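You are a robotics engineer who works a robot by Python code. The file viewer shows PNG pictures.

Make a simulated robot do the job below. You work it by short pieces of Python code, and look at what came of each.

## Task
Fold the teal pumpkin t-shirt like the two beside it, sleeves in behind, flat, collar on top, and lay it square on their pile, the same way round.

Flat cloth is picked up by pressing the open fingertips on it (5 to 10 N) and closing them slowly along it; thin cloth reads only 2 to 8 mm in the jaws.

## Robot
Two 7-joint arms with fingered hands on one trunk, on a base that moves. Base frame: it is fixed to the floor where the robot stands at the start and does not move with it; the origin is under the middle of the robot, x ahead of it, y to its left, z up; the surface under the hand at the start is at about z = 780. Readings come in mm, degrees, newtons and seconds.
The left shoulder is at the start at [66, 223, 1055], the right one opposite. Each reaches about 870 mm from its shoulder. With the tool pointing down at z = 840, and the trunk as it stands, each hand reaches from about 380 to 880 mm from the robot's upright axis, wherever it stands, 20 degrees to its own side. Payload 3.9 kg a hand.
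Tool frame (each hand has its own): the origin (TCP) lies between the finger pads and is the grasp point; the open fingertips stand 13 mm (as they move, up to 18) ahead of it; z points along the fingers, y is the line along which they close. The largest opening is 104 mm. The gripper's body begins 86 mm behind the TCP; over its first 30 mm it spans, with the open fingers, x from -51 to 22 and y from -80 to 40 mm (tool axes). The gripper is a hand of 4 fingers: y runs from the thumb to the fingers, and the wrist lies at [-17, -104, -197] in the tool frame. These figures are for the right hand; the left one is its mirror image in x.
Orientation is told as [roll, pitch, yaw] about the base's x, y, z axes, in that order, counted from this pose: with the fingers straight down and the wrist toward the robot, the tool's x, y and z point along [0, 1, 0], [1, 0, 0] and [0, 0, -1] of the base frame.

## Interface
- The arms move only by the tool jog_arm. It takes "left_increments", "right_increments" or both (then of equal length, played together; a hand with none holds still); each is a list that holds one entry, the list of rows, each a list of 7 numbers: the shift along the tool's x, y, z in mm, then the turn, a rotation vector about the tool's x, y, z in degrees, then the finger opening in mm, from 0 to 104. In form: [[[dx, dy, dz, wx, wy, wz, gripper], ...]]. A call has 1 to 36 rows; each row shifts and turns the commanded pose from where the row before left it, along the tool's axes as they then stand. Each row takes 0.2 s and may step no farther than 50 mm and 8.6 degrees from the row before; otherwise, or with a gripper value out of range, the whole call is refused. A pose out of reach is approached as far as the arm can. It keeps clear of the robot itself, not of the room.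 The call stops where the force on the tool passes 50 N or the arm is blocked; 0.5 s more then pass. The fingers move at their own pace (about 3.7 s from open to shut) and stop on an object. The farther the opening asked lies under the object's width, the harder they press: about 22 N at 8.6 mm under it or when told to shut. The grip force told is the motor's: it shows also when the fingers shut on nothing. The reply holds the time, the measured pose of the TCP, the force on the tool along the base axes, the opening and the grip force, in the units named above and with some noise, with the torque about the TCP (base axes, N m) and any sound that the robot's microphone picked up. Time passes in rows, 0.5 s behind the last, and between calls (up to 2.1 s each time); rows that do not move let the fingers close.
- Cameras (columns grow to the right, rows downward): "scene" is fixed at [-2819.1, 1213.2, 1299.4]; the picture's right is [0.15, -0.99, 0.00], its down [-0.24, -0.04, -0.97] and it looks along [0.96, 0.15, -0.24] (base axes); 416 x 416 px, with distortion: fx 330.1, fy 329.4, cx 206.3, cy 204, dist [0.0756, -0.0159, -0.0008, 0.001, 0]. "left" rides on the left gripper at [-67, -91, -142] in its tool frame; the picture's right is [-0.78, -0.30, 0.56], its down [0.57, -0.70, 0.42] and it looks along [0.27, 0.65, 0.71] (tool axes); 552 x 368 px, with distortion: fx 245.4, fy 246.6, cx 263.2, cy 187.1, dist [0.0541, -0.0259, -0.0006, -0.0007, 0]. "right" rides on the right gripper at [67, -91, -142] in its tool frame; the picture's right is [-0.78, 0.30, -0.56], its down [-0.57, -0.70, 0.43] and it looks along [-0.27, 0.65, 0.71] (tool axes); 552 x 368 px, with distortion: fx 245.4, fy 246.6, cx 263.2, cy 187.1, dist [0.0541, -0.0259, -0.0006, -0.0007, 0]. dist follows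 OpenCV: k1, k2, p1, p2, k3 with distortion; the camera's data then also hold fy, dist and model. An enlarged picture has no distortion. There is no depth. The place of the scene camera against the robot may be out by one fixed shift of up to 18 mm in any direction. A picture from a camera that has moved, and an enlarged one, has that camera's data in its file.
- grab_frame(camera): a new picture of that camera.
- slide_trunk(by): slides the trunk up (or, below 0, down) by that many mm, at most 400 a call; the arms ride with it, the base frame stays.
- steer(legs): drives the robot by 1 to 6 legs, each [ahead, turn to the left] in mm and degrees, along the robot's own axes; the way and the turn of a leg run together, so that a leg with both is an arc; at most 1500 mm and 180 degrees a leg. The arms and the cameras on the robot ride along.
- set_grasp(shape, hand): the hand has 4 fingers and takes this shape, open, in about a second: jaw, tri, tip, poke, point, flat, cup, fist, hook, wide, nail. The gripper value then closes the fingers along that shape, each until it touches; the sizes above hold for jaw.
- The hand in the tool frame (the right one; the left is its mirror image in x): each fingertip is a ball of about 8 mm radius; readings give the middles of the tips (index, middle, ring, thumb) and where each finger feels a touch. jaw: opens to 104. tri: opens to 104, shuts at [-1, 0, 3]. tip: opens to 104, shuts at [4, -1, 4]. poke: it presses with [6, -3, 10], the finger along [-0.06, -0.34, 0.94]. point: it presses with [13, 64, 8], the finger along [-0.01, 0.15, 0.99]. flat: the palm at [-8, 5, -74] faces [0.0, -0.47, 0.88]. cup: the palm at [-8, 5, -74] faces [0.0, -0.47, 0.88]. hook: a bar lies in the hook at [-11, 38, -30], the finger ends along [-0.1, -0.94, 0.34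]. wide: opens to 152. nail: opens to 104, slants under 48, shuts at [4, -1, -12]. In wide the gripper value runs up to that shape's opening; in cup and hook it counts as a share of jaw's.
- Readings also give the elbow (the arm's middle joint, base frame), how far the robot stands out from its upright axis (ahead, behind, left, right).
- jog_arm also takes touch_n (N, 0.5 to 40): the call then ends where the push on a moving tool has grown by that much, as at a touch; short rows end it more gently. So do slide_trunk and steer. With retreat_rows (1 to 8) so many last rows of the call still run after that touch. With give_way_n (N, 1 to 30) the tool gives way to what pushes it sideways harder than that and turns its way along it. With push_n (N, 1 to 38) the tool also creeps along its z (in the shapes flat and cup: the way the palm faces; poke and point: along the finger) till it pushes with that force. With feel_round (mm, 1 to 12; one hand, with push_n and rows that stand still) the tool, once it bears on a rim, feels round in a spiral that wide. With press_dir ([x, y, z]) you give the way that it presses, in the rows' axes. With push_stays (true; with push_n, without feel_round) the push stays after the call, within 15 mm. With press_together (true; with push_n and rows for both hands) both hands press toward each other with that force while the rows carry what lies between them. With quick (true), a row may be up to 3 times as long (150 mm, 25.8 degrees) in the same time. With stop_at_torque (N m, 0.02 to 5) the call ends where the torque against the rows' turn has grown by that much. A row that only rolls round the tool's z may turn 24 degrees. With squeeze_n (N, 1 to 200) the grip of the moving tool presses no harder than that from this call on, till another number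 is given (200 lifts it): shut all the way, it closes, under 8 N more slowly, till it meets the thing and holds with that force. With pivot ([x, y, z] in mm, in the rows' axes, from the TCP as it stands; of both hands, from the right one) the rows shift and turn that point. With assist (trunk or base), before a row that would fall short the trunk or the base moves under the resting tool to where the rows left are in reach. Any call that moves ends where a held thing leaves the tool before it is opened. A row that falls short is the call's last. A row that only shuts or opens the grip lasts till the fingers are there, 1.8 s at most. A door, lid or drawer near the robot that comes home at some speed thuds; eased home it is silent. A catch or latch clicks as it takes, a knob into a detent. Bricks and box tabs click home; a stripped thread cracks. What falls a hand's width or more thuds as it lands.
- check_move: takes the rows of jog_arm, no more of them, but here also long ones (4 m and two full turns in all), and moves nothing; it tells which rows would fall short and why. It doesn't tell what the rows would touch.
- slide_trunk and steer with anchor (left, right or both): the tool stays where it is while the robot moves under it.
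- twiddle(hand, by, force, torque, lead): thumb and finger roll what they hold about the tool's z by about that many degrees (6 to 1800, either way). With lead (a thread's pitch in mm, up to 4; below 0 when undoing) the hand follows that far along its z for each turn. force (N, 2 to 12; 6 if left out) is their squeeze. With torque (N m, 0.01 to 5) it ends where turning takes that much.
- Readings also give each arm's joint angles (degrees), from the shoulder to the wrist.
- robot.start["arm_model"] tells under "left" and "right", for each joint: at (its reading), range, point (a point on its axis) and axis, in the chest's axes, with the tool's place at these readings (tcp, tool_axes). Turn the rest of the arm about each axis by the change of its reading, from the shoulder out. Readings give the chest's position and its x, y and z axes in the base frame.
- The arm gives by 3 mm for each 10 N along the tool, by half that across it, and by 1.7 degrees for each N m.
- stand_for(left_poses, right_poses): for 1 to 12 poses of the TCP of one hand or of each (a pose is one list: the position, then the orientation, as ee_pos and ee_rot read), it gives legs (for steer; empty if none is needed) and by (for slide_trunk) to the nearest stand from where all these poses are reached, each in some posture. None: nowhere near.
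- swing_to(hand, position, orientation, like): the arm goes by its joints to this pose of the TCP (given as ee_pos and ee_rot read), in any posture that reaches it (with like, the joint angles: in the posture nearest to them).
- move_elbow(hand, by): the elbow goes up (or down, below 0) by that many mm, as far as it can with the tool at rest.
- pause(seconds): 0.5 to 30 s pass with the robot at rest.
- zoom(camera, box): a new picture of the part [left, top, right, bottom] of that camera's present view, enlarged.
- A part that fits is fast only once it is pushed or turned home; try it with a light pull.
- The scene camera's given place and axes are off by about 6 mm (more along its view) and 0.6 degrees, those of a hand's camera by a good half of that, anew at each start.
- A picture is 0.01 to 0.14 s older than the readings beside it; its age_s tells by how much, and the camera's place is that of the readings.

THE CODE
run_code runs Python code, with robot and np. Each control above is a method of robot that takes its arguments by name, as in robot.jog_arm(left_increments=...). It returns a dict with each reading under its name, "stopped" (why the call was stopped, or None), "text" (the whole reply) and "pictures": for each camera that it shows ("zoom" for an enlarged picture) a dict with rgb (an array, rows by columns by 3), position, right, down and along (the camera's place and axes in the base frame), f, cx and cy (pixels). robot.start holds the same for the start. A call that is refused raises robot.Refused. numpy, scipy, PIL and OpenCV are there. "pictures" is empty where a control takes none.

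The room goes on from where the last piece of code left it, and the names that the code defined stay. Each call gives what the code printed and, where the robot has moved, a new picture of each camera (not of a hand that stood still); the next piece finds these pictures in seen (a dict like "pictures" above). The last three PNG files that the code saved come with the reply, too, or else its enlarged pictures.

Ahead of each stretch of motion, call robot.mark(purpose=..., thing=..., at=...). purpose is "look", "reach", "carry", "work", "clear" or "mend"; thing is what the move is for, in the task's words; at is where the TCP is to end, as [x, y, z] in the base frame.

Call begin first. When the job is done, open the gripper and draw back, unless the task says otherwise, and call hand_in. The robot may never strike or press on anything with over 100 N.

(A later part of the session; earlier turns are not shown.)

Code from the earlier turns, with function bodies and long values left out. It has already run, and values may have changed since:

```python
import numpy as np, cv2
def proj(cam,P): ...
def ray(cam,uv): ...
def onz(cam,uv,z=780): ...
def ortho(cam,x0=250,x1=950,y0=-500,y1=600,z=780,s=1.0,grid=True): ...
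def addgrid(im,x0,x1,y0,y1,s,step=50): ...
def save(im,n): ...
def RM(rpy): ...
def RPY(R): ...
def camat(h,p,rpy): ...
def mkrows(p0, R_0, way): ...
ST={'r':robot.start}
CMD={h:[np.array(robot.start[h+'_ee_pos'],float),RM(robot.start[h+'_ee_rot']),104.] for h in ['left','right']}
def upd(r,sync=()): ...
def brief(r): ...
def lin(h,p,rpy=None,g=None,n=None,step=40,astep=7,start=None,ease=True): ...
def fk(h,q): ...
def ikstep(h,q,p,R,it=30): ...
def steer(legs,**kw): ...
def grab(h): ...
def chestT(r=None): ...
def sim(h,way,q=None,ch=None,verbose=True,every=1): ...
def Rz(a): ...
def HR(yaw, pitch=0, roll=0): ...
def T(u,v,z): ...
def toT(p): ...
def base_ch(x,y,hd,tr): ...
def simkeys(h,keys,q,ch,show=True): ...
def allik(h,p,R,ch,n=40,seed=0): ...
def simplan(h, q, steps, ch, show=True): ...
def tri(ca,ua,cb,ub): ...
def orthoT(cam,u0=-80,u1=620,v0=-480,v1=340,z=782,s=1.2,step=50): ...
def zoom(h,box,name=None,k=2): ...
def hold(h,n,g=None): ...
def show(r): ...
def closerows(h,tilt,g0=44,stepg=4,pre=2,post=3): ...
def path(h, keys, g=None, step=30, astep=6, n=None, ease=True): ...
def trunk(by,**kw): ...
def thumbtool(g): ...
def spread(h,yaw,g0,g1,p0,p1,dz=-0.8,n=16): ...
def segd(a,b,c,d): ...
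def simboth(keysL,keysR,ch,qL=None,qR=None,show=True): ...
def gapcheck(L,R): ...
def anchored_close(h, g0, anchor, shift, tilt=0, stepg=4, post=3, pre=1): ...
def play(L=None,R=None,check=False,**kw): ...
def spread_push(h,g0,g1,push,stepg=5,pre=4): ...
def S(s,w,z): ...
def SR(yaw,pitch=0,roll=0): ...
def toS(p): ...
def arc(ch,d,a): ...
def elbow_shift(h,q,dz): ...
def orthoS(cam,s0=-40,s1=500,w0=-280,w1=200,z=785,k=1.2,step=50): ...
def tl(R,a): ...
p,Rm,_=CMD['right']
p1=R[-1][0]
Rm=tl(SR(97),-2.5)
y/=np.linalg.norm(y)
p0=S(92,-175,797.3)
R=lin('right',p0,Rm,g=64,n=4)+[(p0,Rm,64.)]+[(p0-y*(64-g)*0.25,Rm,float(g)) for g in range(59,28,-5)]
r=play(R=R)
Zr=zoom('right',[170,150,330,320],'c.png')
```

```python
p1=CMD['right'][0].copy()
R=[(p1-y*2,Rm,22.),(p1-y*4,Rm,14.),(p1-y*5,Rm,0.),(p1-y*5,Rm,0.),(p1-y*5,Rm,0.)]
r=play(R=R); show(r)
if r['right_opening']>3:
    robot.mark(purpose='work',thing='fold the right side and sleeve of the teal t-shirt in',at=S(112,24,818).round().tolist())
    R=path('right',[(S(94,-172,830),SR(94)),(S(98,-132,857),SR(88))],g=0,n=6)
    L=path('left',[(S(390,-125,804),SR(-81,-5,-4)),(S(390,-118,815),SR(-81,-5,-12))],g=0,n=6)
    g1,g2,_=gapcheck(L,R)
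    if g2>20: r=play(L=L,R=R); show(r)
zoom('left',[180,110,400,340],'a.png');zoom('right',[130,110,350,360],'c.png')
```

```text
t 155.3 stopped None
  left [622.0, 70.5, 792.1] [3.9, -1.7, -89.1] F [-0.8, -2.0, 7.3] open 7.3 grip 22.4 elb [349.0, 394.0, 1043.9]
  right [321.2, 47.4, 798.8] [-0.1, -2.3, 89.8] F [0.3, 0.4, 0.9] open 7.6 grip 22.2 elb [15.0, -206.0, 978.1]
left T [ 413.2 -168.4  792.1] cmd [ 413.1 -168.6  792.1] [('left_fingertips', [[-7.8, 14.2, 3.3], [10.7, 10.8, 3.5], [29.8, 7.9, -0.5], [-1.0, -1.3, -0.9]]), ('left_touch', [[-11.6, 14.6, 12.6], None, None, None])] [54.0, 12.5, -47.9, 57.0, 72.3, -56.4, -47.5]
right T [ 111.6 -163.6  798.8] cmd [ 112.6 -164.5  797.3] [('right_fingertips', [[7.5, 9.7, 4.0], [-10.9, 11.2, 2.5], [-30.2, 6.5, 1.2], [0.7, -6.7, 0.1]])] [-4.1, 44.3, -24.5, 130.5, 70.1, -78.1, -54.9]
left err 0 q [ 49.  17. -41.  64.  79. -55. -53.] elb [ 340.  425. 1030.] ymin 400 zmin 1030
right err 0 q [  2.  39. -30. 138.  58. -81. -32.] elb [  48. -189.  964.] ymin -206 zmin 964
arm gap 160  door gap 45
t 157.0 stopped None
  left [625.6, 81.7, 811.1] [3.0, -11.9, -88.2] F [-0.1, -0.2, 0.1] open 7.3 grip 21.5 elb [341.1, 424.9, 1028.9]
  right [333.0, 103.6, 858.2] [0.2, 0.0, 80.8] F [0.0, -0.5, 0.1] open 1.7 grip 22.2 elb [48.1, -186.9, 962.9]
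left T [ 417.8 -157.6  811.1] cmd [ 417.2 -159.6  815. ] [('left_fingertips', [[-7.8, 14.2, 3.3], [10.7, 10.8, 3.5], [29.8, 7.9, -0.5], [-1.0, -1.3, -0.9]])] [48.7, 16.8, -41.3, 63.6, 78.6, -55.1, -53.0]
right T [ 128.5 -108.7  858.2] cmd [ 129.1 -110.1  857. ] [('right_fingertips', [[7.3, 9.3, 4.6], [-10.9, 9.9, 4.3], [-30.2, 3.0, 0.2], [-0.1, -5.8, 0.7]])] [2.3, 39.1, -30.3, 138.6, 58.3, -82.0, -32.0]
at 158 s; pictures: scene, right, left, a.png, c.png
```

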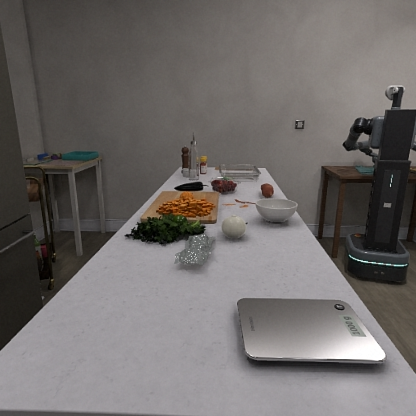

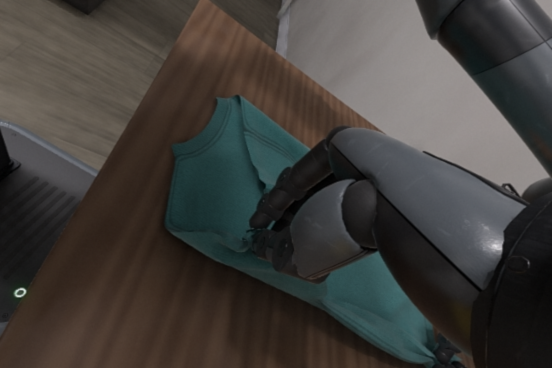

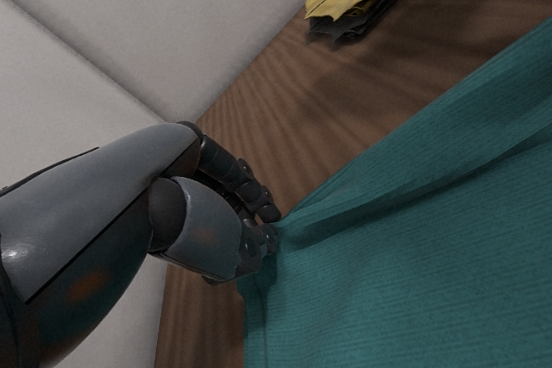

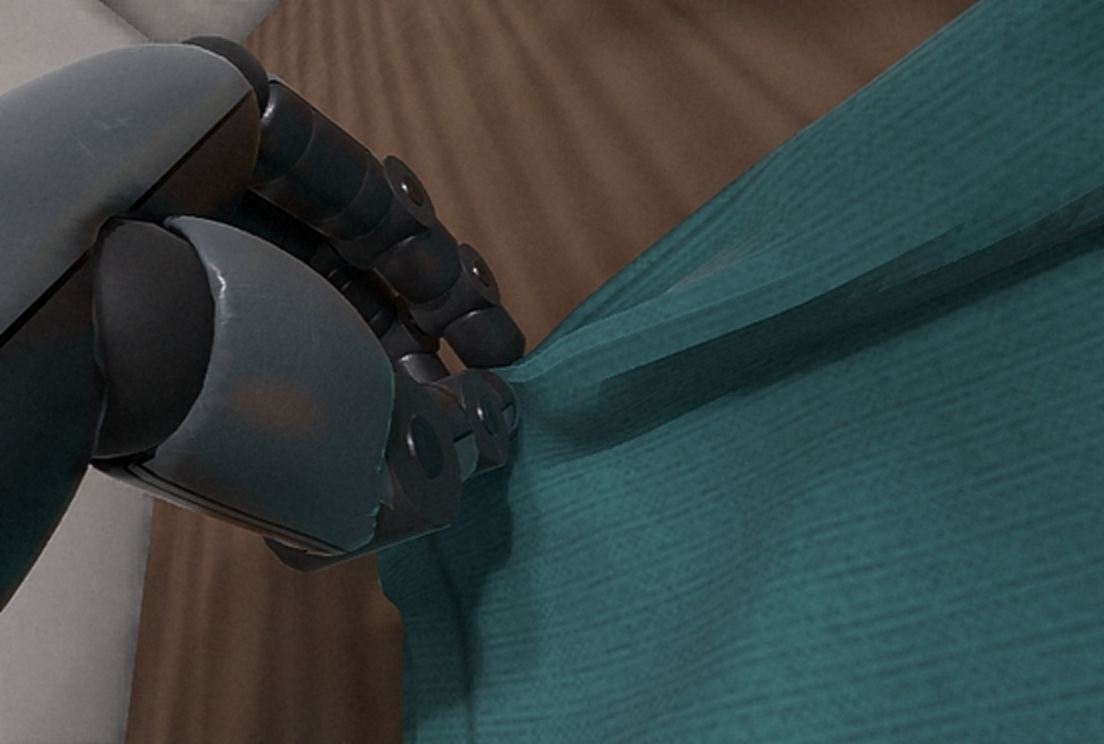

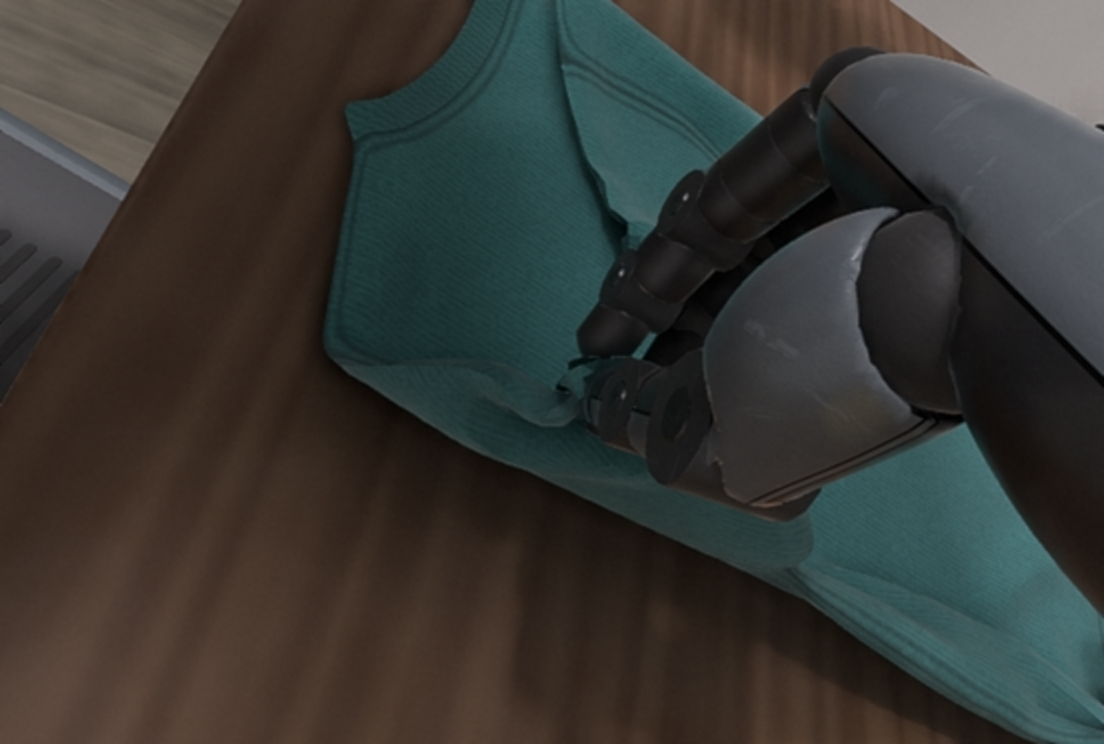

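```python
R=path('right',[(S(103,-62,870),SR(80)),(S(109,-8,855),SR(71)),(S(112,23,825),SR(66))],g=0,n=10)
L=path('left',[(S(390,-96,829),SR(-81,-5,-25)),(S(390,-72,828),SR(-80,-6,-37)),(S(390,-54,816),SR(-79,-7,-44))],g=0,n=10)
g1,g2,_=gapcheck(L,R); cm=play(L=L,R=R,check=True)
if g1>0 and g2>20 and 'every row is in reach' in cm['text']:
    r=play(L=L,R=R); show(r)
C2={h:grab(h) for h in ['left','right']}
save(np.hstack([orthoS(C2['left'],w0=-200,z=788),orthoS(C2['right'],w0=-200,z=788)]),'b.png')
zoom('left',[180,110,420,340],'a.png')
```

```text
left err 0 q [ 39.  16. -16.  51. 109. -65. -88.] elb [312. 449. 998.] ymin 431 zmin 997
right err 0 q [ 10.  18. -55. 123.  20. -75.  -0.] elb [ 96. -85. 920.] ymin -182 zmin 920
arm gap 84  door gap 73
every row is in reach
left fingertips at the last pose, as now bent (base frame): [[627.0, 131.0, 820.0], [646.0, 135.0, 817.0], [664.0, 142.0, 816.0], [632.0, 146.0, 812.0]]
right fingertips at the last pose, as now bent (base frame): [[365.0, 266.0, 822.0], [381.0, 258.0, 822.0], [394.0, 242.0, 826.0], [364.0, 249.0, 825.0]]
t 160.0 stopped None
  left [633.4, 144.7, 812.3] [-3.2, -43.6, -82.4] F [-0.2, 0.0, 0.6] open 6.9 grip 21.8 elb [312.9, 446.9, 998.2]
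  right [366.6, 255.4, 825.9] [-0.2, -0.2, 59.0] F [-0.4, -0.3, 0.0] open 1.7 grip 22.3 elb [95.1, -84.9, 920.1]
left T [431.4 -95.6 812.3] cmd [431.1 -97.1 816. ] [('left_fingertips', [[-7.8, 14.2, 3.3], [11.0, 9.7, 2.5], [29.8, 7.9, -0.5], [-0.6, 0.0, -0.6]])] [38.9, 16.1, -15.7, 50.7, 107.7, -65.2, -88.8]
right T [176.   39.3 825.9] cmd [176.3  38.2 825. ] [('right_fingertips', [[6.2, 8.4, 3.9], [-10.9, 9.9, 4.3], [-30.2, 3.0, 0.2], [-2.4, -6.2, 0.6]])] [10.0, 17.8, -55.6, 122.9, 19.6, -74.8, -0.3]
at 162 s; pictures: scene, right, left, b.png, a.png
```

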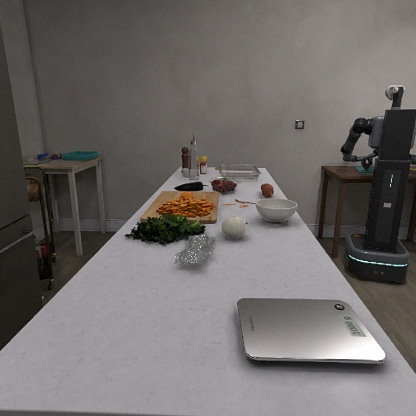

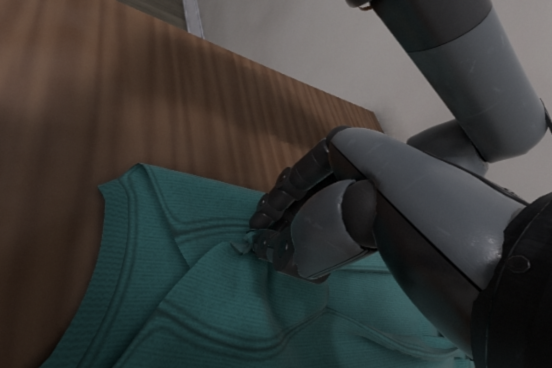

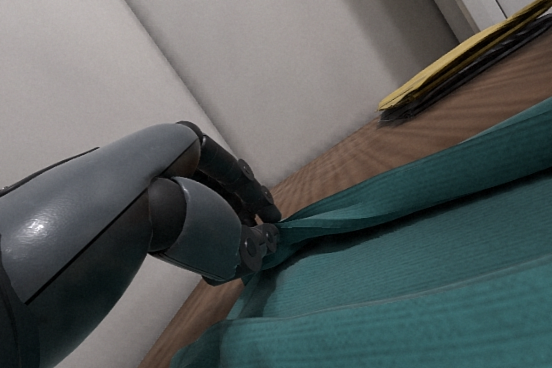

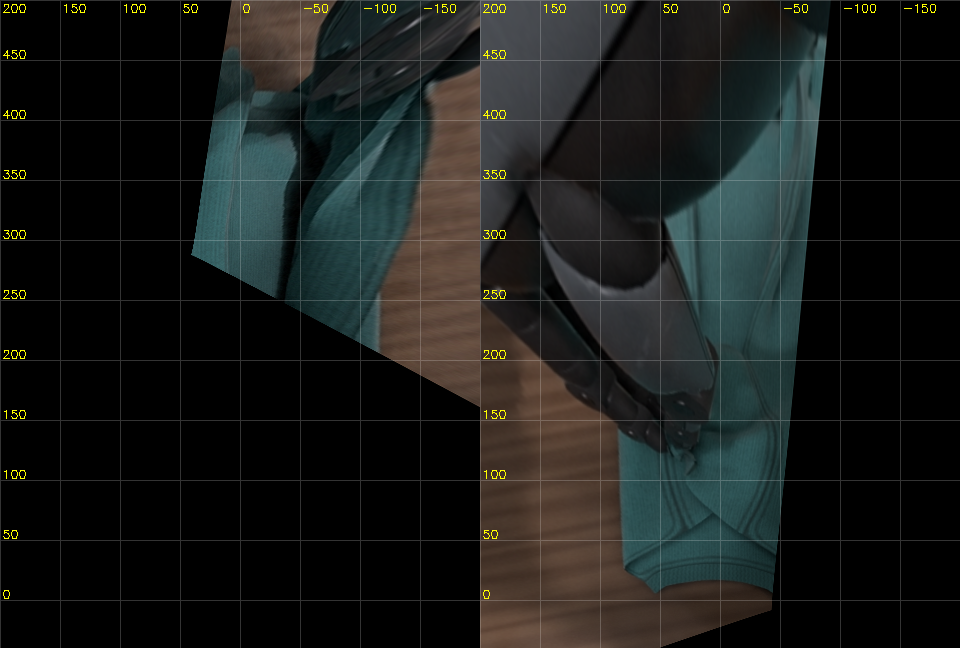

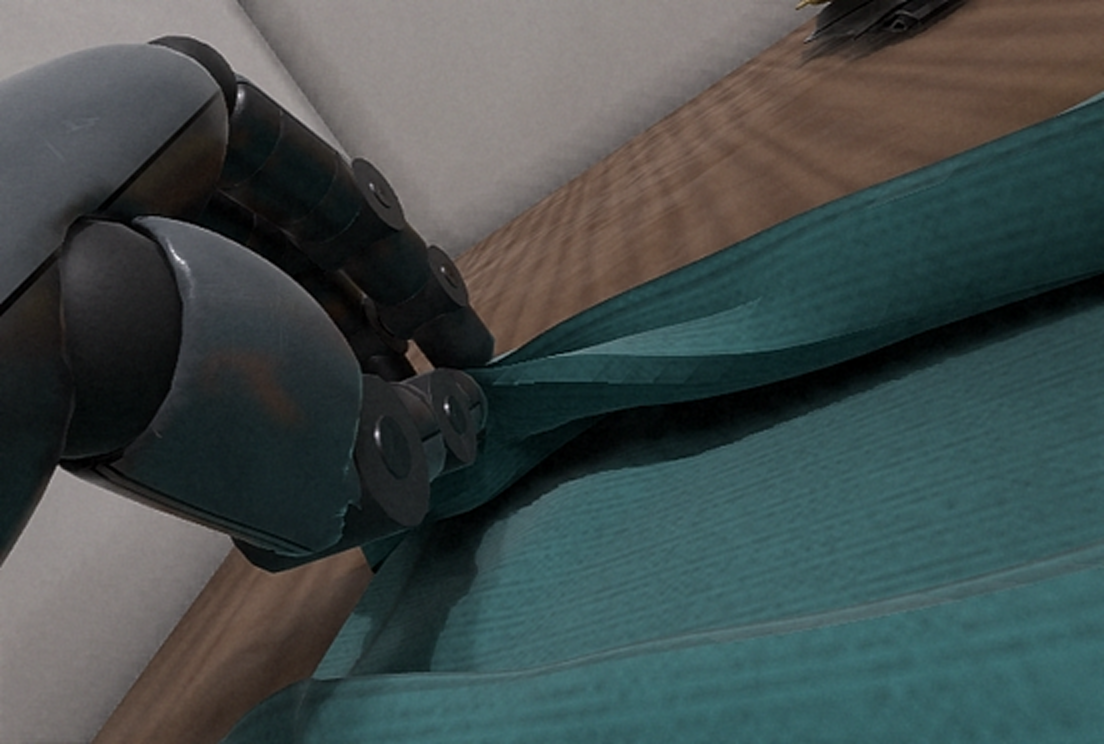

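```python
robot.mark(purpose='clear',thing='right hem corner of the teal t-shirt',at=S(375,-65,868).round().tolist())
upd(ST['r'],['left'])
L=[(S(390,-52,817),SR(-79,-7,-42),20.),(S(390,-51,823),SR(-79,-7,-38),44.),(S(390,-51,823),SR(-79,-7,-38),44.)]
L+=lin('left',S(378,-60,868),SR(-82,-5,-4),g=44,n=7,start=[L[-1][0],L[-1][1],44])
RR=tl(SR(64),-2)
R=hold('right',4,0)+lin('right',S(113,19,806),RR,g=0,n=6)
g1,g2,_=gapcheck(L,R)
r=play(L=L,R=R); show(r)
C3={h:grab(h) for h in ['left','right']}
save(np.hstack([orthoS(C3['left'],w0=-200,z=790),orthoS(C3['right'],w0=-200,z=790)]),'b.png')
zoom('left',[220,170,480,368],'a.png');zoom('right',[120,150,360,368],'c.png')
```

```text
left err 0 q [ 48.  28. -42.  80.  75. -64. -42.] elb [ 345.  479. 1045.] ymin 452 zmin 996
right err 0 q [  7.  19. -56. 122.  17. -69.  -0.] elb [ 78. -90. 918.] ymin -90 zmin 918
arm gap 86  door gap 170
t 164.4 stopped None
  left [621.2, 138.4, 868.4] [4.0, -4.8, -89.3] F [-0.1, 0.0, 0.2] open 43.6 grip 0.0 elb [347.0, 478.9, 1046.1]
  right [366.5, 251.1, 807.4] [0.1, -1.7, 56.9] F [0.2, -0.3, 0.5] open 1.7 grip 22.7 elb [79.9, -89.2, 918.0]
left T [ 418.7 -100.7  868.4] cmd [ 418.1 -100.4  868. ] [('left_fingertips', [[-9.3, 29.2, 4.1], [10.5, 29.7, 4.7], [31.9, 29.2, -0.4], [0.4, -31.4, 3.2]])] [48.7, 28.0, -41.9, 79.6, 76.3, -63.9, -42.6]
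right T [175.5  35.  807.4] cmd [176.4  34.1 806. ] [('right_fingertips', [[6.2, 8.4, 3.9], [-10.9, 9.9, 4.3], [-30.2, 3.0, 0.2], [-2.4, -6.2, 0.6]])] [7.2, 19.0, -55.8, 121.8, 17.6, -70.1, -0.2]
at 164 s; pictures: scene, right, left, b.png, a.png, c.png
```

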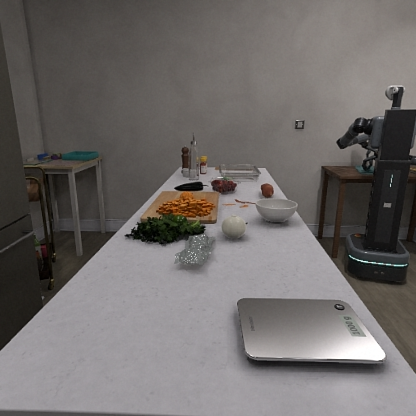

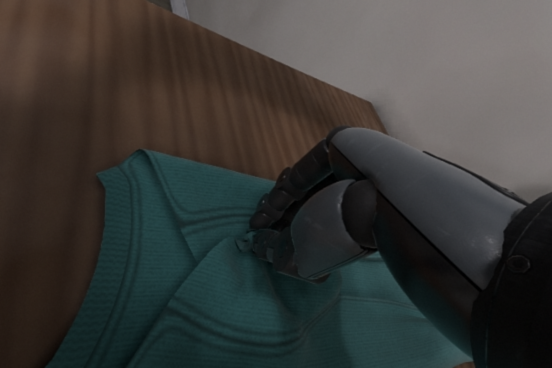

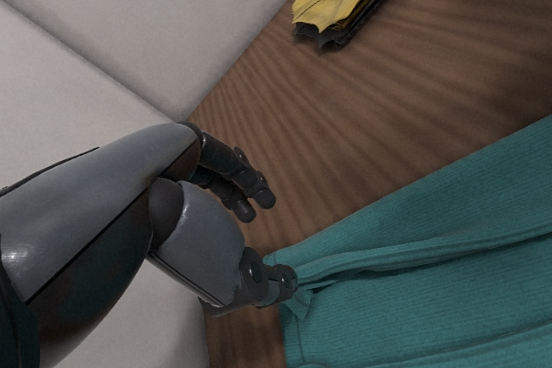

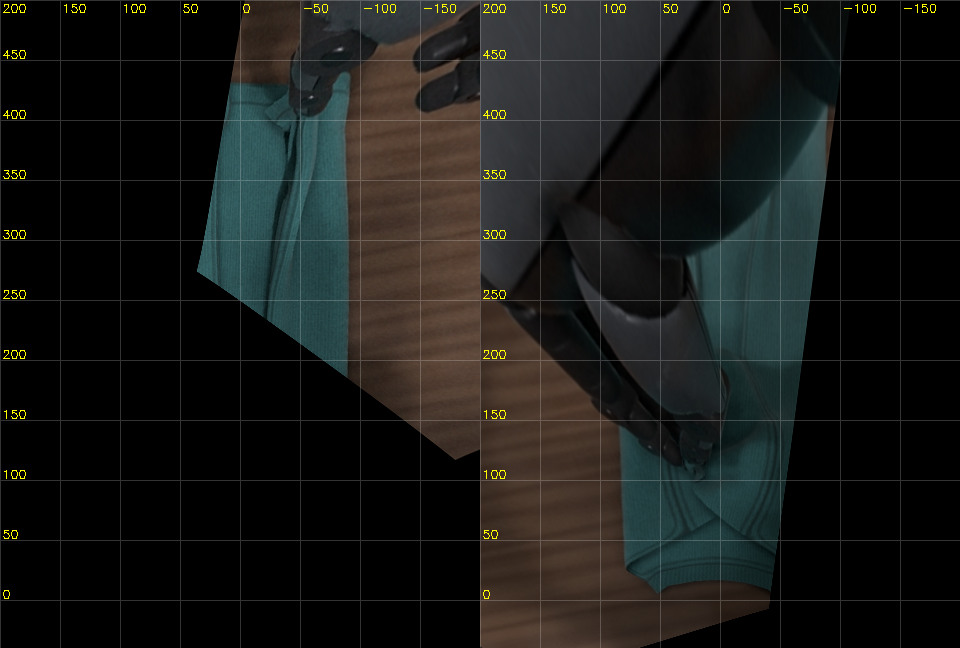

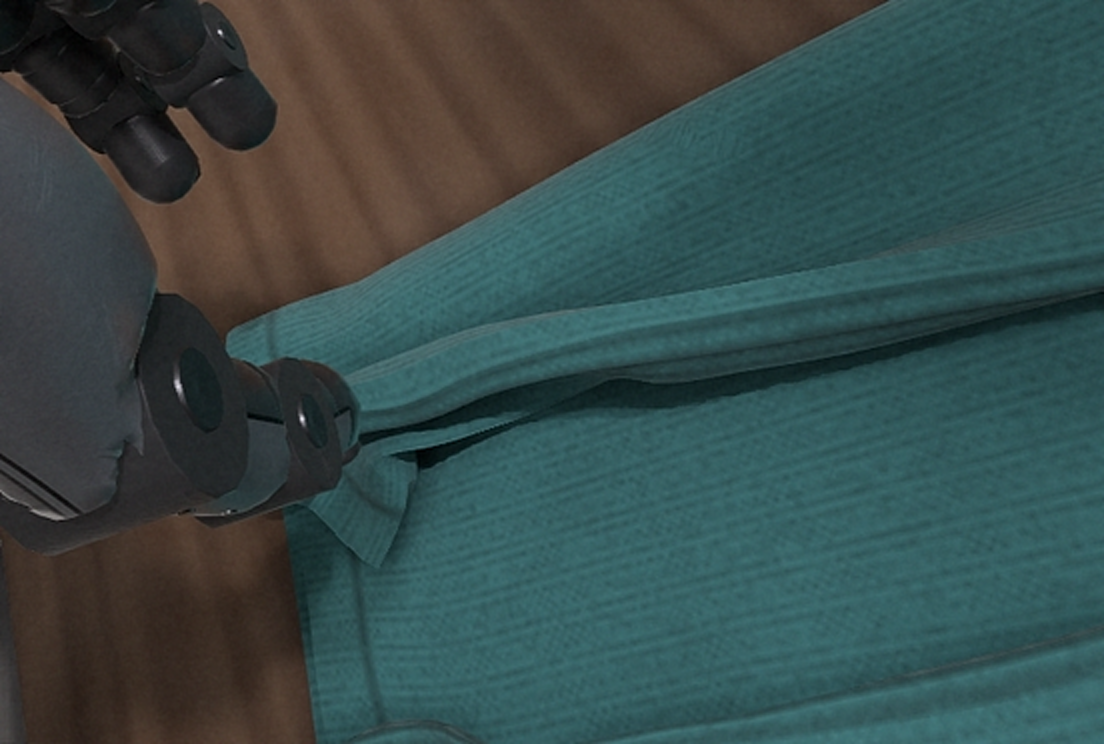

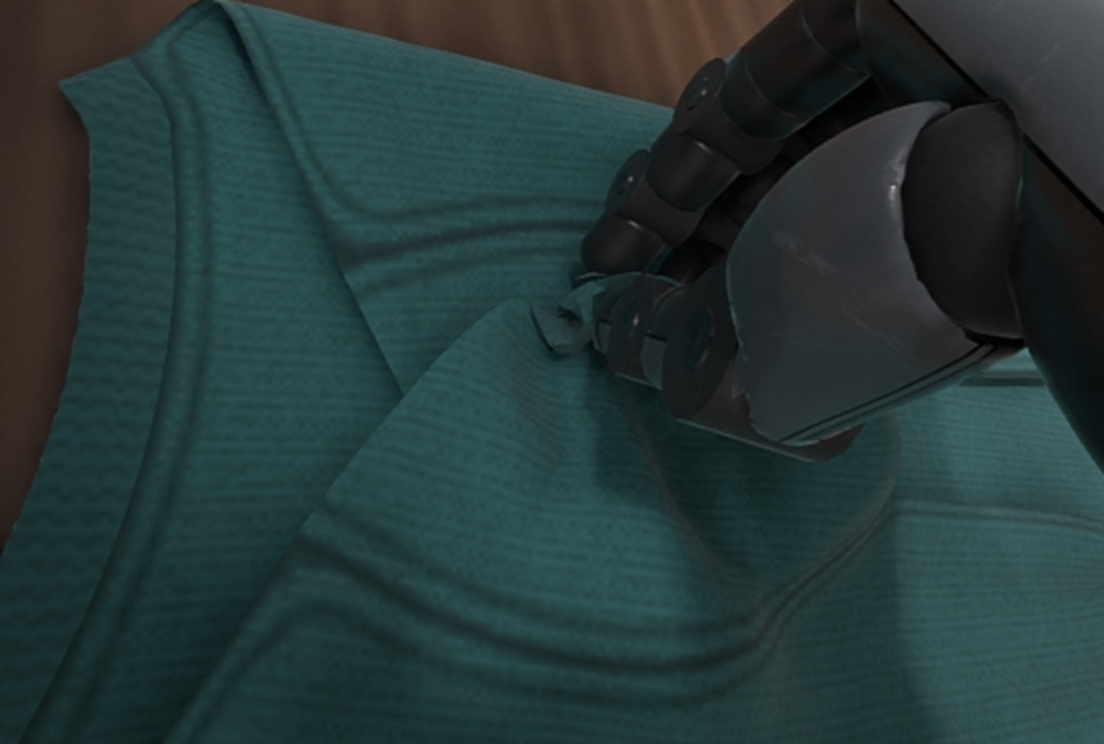

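```python
robot.mark(purpose='work',thing='smooth the right sleeve and side edge of the teal t-shirt',at=S(126,-16,799).round().tolist())
RR0=CMD['right'][1]; p0=CMD['right'][0]
RR=tl(SR(80),-7); RL=tl(SR(-84,-2),7)
R=[(p0,RR0,20.),(p0+[0,0,8],RR0,24.)]
st=CMD['right']; CMD['right']=[R[-1][0],RR0,24]
R+=path('right',[(S(117,5,830),tl(SR(70),-4)),(S(125,-18,822),RR),(S(126,-18,803),RR)],g=14,n=8); CMD['right']=st
L=path('left',[(S(386,-76,830),RL),(S(386,-74,800),RL)],g=4,n=10)
g1,g2,_=gapcheck(L,R); cm=play(L=L,R=R,check=True)
if g1>0 and 'every row is in reach' in cm['text']:
    r=play(L=L,R=R)
    r=play(L=hold('left',6),R=hold('right',6),push_n=5); print(r['left_wrist_torque'],r['right_wrist_torque']); show(r)
zoom('left',[200,150,400,340],'a.png');zoom('right',[120,150,360,368],'c.png')
```

```text
left err 0 q [ 56.  18. -50.  60.  73. -65. -46.] elb [ 359.  414. 1058.] ymin 414 zmin 1048
right err 0 q [  9.  29. -48. 123.  43. -64. -22.] elb [  88. -139.  938.] ymin -140 zmin 918
arm gap 115  door gap 118
every row is in reach
left fingertips at the last pose, as now bent (base frame): [[617.0, 95.0, 793.0], [637.0, 94.0, 793.0], [658.0, 93.0, 798.0], [627.0, 155.0, 801.0]]
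right fingertips at the last pose, as now bent (base frame): [[371.0, 223.0, 801.0], [389.0, 219.0, 801.0], [405.0, 207.0, 805.0], [375.0, 206.0, 802.0]]
t 166.9 stopped None
  left [626.9, 123.3, 800.2] [2.0, 6.7, -90.9] F [-0.3, 0.1, 1.0] open 3.3 grip 0.1 elb [358.9, 414.0, 1056.9]
  right [375.1, 212.6, 804.5] [-0.2, -6.9, 72.7] F [0.1, -0.7, 0.7] open 13.5 grip 0.1 elb [85.9, -137.0, 937.1]
t 168.8 stopped None
  left [627.2, 123.8, 795.1] [2.1, 6.7, -90.9] F [-0.5, 0.0, 1.3] open 6.3 grip 8.4 elb [358.1, 412.1, 1055.8]
  right [375.2, 212.5, 800.0] [-0.3, -6.8, 72.7] F [0.1, -0.8, 4.0] open 13.9 grip 0.1 elb [86.0, -135.9, 937.0]
[0.0, -0.03, 0.03] [-0.02, 0.03, 0.02]
left T [ 423.3 -115.8  795.1] cmd [ 423.3 -115.8  795.1] [('left_fingertips', [[-8.5, 9.5, 3.0], [11.1, 8.6, 4.0], [29.2, 8.4, 0.8], [-0.1, -9.8, 2.2]])] [55.6, 16.9, -50.1, 58.6, 72.6, -64.2, -46.7]
right T [180.6  -4.2 800. ] cmd [180.6  -4.2 800. ] [('right_fingertips', [[8.1, 14.5, 4.6], [-10.8, 15.1, 3.8], [-31.5, 15.1, 0.1], [-0.2, -16.6, 3.0]])] [9.0, 28.2, -48.0, 122.6, 41.8, -63.9, -22.5]
at 170 s; pictures: scene, right, left, a.png, c.png
```

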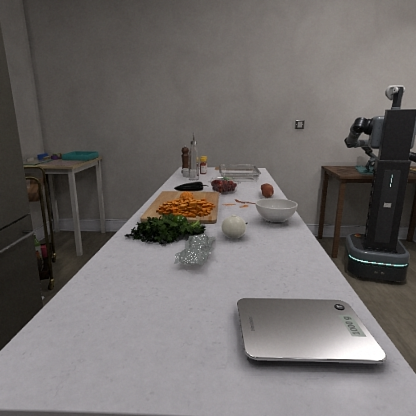

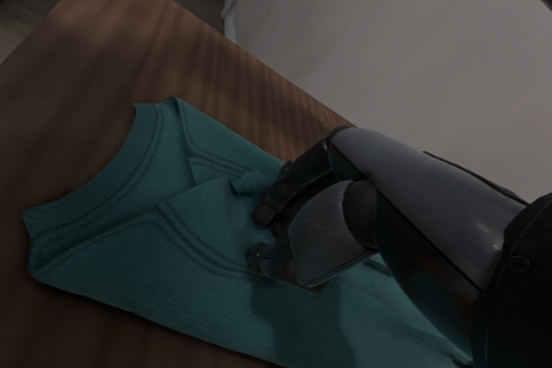

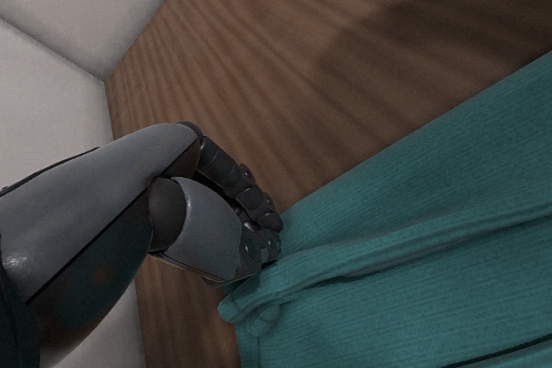

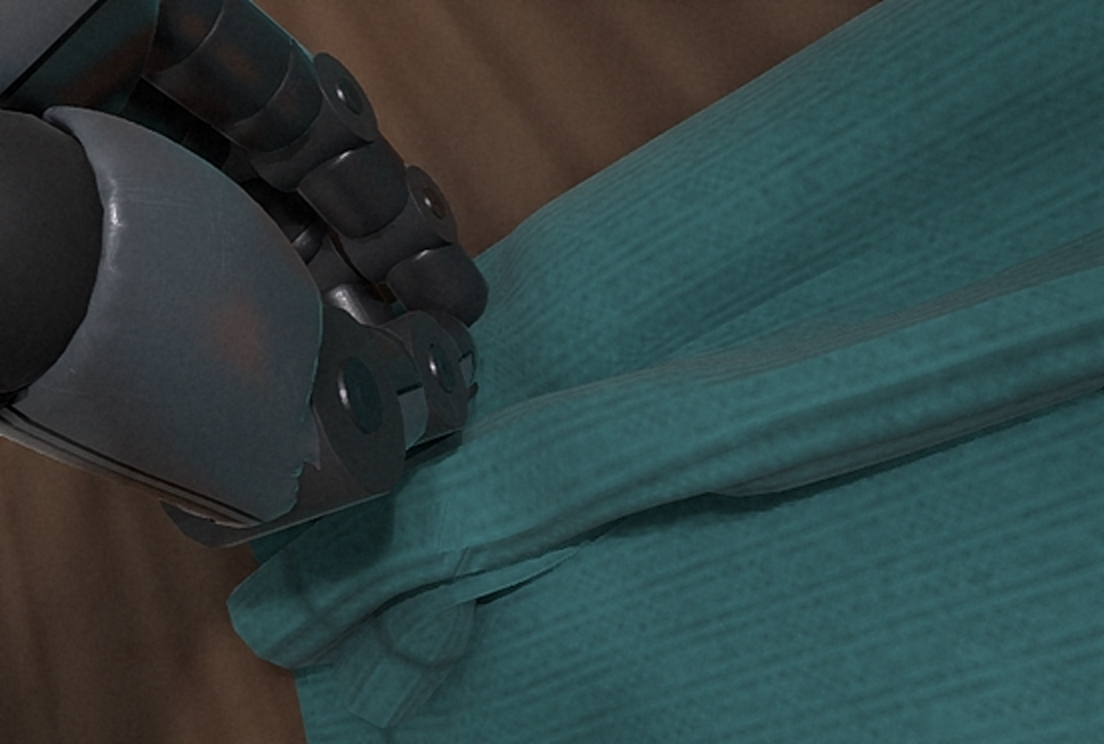

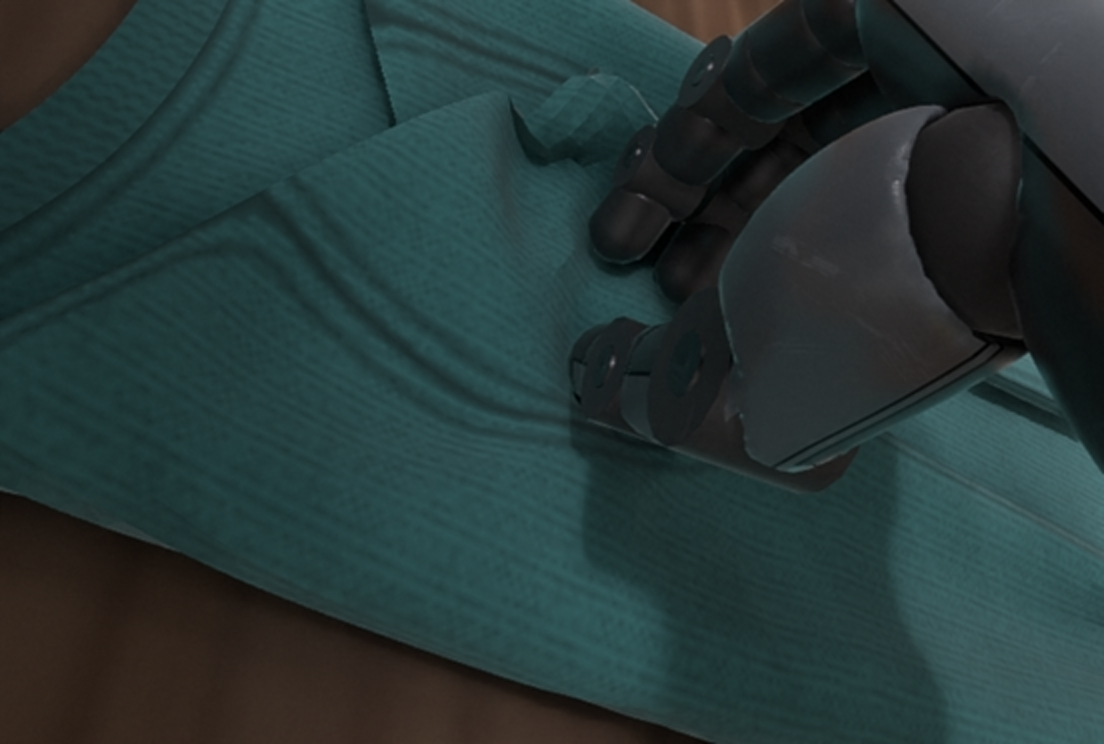

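```python
def tipt(g,which):
    return np.array([0,-(8.5+g*0.492),np.interp(g,[0,44,104],[3,3,1])]) if which=='thumb' else np.array([0,8+g*0.495,np.interp(g,[0,44,104],[4,4.2,3.5])])
def spread2(h,Rb,g0,g1,t0,t1,which,dz,n=14,pre=2):
    p,R,_=CMD[h]; a=p+R@tipt(g0,which)+[0,0,dz]; out=[(p+[0,0,dz],R,g0)]*pre
    h0=np.sin(np.radians(t0))*(16.5+g0); h1=np.sin(np.radians(t1))*(16.5+g1)
    for i in range(1,n+1):
        t=i/n; g=max(g0+(g1-g0)*t,13.); Q=tl(Rb,np.degrees(np.arcsin((h0+(h1-h0)*t)/(16.5+g)))); out.append((a-Q@tipt(g,which),Q,g))
    return out
L=spread2('left',SR(-84,-2),4,70,7,2,'fingers',-2.5); R=spread2('right',SR(80),14,80,-7,-4,'thumb',-1.0)
g1,g2,_=gapcheck(L,R)
r=play(L=L,R=R); show(r); print(r['left_wrist_torque'],r['right_wrist_torque'])
zoom('left',[180,130,420,368],'a.png');zoom('right',[100,100,360,368],'c.png')
```

```text
left err 0 q [ 51.  23. -46.  64.  76. -64. -51.] elb [ 349.  448. 1044.] ymin 411 zmin 1044
right err 0 q [ 14.  23. -52. 118.  38. -67. -18.] elb [ 113. -110.  932.] ymin -136 zmin 932
arm gap 109  door gap 123
t 173.2 stopped None
  left [627.0, 156.7, 792.6] [1.6, 1.9, -90.9] F [-0.2, -0.9, 2.1] open 71.9 grip 0.1 elb [349.0, 447.8, 1042.9]
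  right [384.5, 244.5, 799.5] [0.4, -4.1, 73.1] F [0.3, -0.5, 4.6] open 82.2 grip 6.3 elb [114.9, -111.1, 932.9]
left T [426.2 -83.  792.6] cmd [427.1 -82.9 792.7] [('left_fingertips', [[-10.9, 41.8, 4.3], [10.5, 45.0, 3.4], [33.5, 41.9, 0.6], [0.3, -47.4, 2.9]]), ('left_touch', [None, [6.9, 45.0, 12.5], None, None])] [50.5, 22.4, -45.9, 64.4, 76.0, -64.0, -51.0]
right T [192.8  26.8 799.5] cmd [193.1  26.  799.3] [('right_fingertips', [[11.1, 47.0, 3.0], [-10.8, 48.2, 4.4], [-33.9, 46.5, -0.5], [0.0, -53.0, 3.1]])] [14.0, 22.7, -51.5, 117.6, 38.8, -67.0, -18.5]
[0.05, -0.06, 0.02] [-0.19, 0.09, 0.03]
at 174 s; pictures: scene, right, left, a.png, c.png
```

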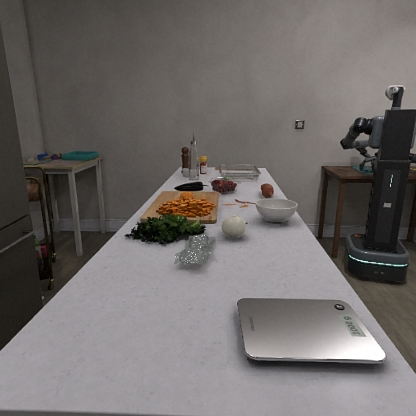

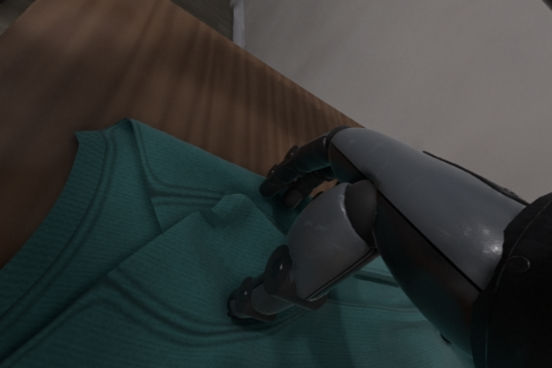

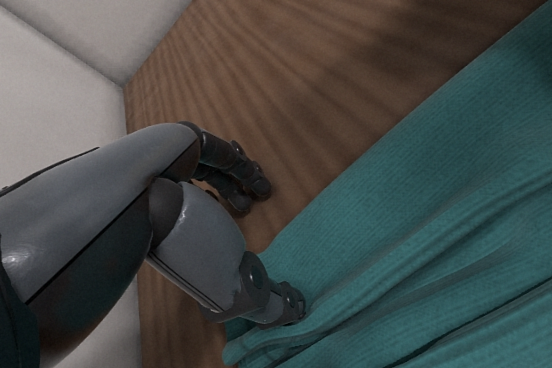

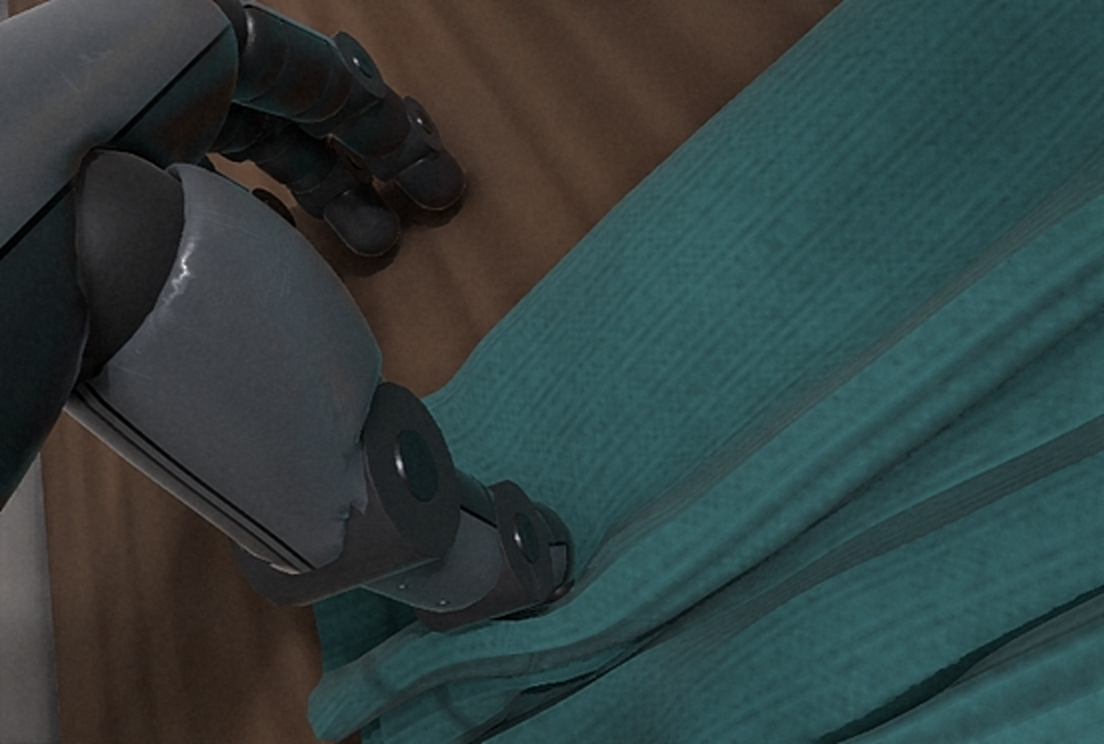

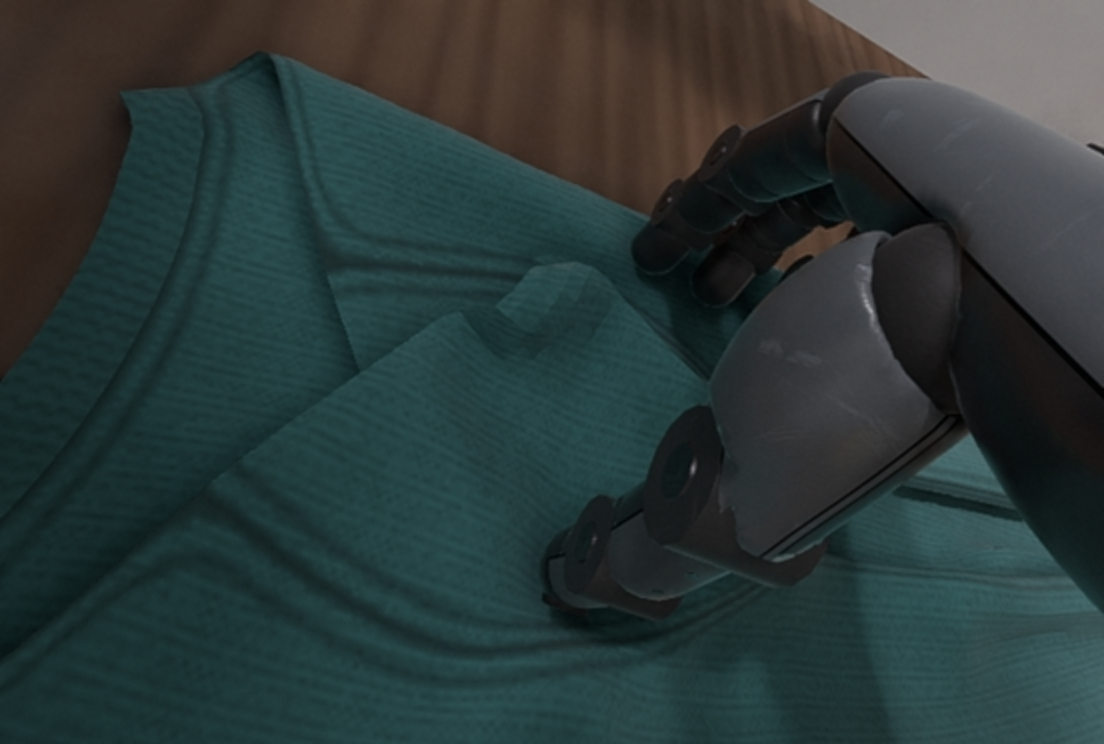

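```python
C4={h:grab(h) for h in ['left','right']}
save(np.hstack([orthoS(C4['left'],w0=-200,z=788),orthoS(C4['right'],w0=-200,z=788)]),'b.png')
save(np.clip(cv2.resize(C4['left']['rgb'],None,fx=2,fy=2,interpolation=cv2.INTER_CUBIC)*1.5,0,255).astype(np.uint8),'a.png')
zoom('scene',[325,145,385,205],'c.png')
```

```text
at 174 s; pictures: b.png, a.png, c.png
```

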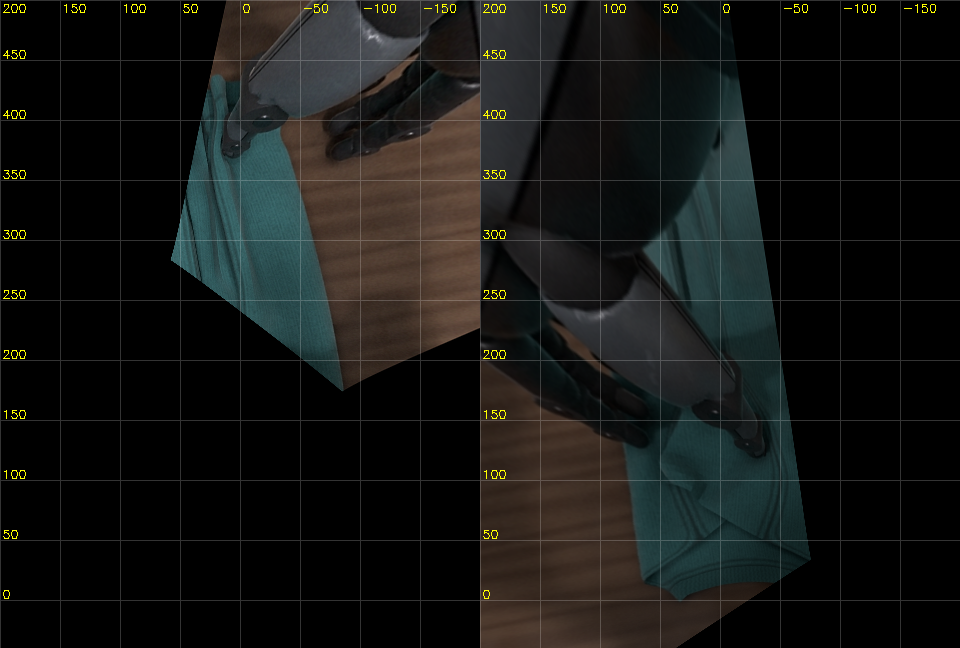

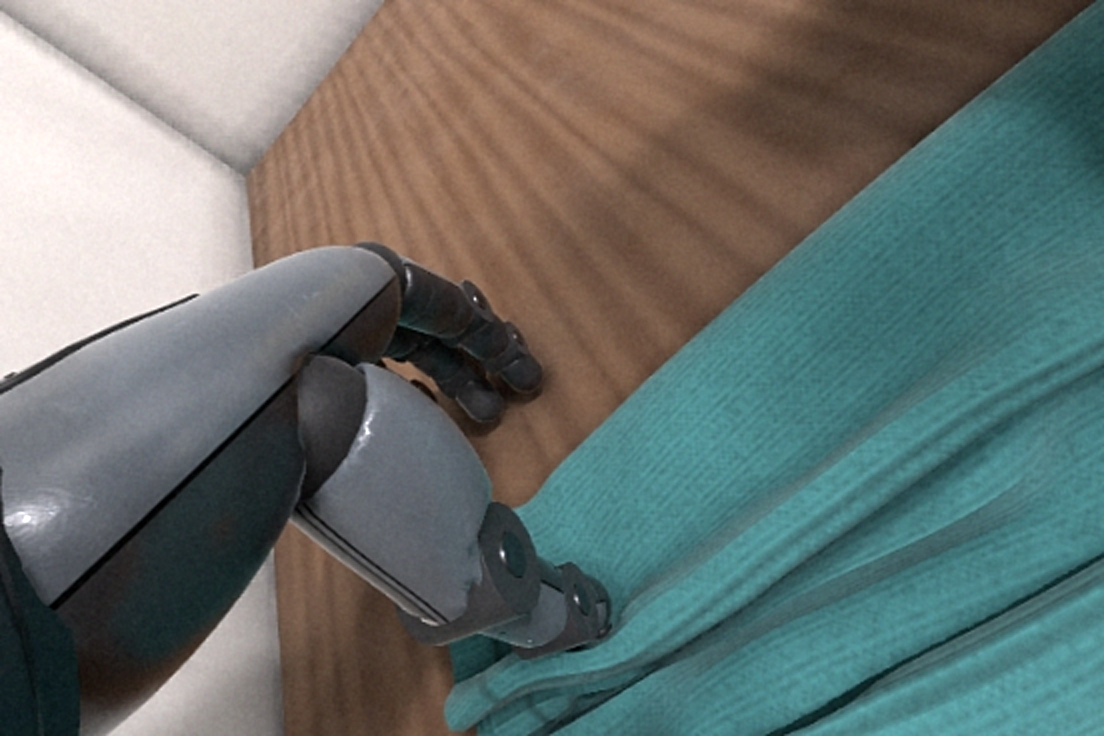

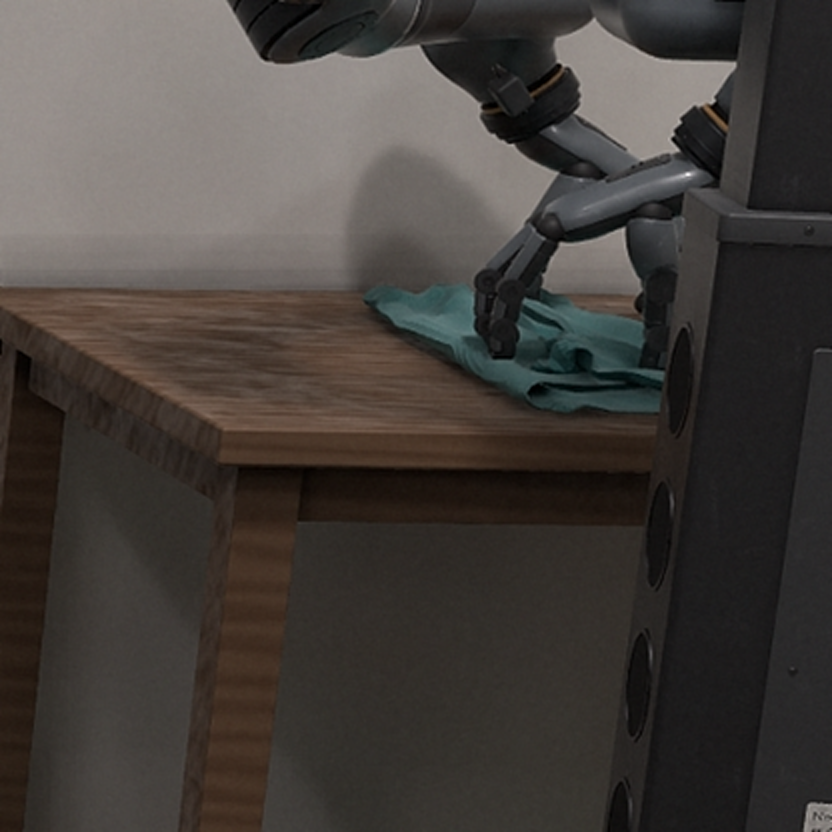

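```python
robot.mark(purpose='mend',thing='stretch the hem end of the teal t-shirt flat',at=T(400,55,875).round().tolist())
L=path('left',[(CMD['left'][0]+[0,2,40],SR(-80,-2)),(T(400,60,880),HR(-62))],g=72,n=11); L=[(p,Q,72. if i<3 else 14.) for i,(p,Q,g) in enumerate(L)]
R=path('right',[(CMD['right'][0]+[2,-5,45],SR(78)),(T(270,-95,880),HR(64)),(T(390,-120,885),HR(62))],g=80,n=13); R=[(p,Q,80. if i<3 else 14.) for i,(p,Q,g) in enumerate(R)]
g1,g2,_=gapcheck(L,R); cm=play(L=L,R=R,check=True)
if g1>0 and g2>20 and 'every row is in reach' in cm['text']:
    r=play(L=L,R=R); show(r)
C5={h:grab(h) for h in ['left','right']}
save(np.hstack([orthoT(C5['left'],20,560,-180,180,790,1.5),orthoT(C5['right'],20,560,-180,180,790,1.5)]),'b.png')
zoom('left',[220,110,552,368],'a.png');zoom('right',[0,60,330,330],'c.png')
```

```text
left err 0 q [ 28.  49. -32. 109.  61. -63.  -6.] elb [ 265.  604. 1036.] ymin 455 zmin 1035
right err 0 q [ 42.  22. -31.  87.  62. -77. -32.] elb [ 247. -110. 1013.] ymin -145 zmin 934
arm gap 73  door gap 108
every row is in reach
left fingertips at the last pose, as now bent (base frame): [[602.0, 255.0, 875.0], [621.0, 267.0, 875.0], [639.0, 280.0, 879.0], [563.0, 335.0, 876.0]]
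right fingertips at the last pose, as now bent (base frame): [[601.0, 160.0, 879.0], [622.0, 154.0, 879.0], [641.0, 142.0, 882.0], [577.0, 74.0, 879.0]]
t 176.9 stopped None
  left [587.7, 297.4, 878.8] [-0.5, 0.3, -56.9] F [0.0, 0.0, 0.5] open 13.2 grip 0.1 elb [267.0, 603.9, 1035.0]
  right [594.7, 117.8, 882.8] [0.5, 0.1, 67.5] F [-0.1, -0.3, -0.2] open 12.9 grip 0.0 elb [249.0, -110.1, 1013.1]
left T [400.   60.7 878.8] cmd [400.  60. 880.] [('left_fingertips', [[-7.6, 15.4, 3.9], [10.3, 14.9, 3.6], [31.0, 14.9, -0.7], [-0.2, -14.9, 2.0]])] [27.8, 49.3, -32.3, 108.3, 61.7, -63.8, -6.1]
right T [ 390.4 -118.8  882.8] cmd [ 390. -120.  885.] [('right_fingertips', [[8.1, 13.8, 3.5], [-11.6, 14.7, 4.1], [-30.8, 14.4, -0.7], [0.0, -16.1, 2.9]])] [41.9, 22.4, -31.1, 86.3, 62.4, -77.3, -32.3]
at 177 s; pictures: scene, right, left, b.png, a.png, c.png
```

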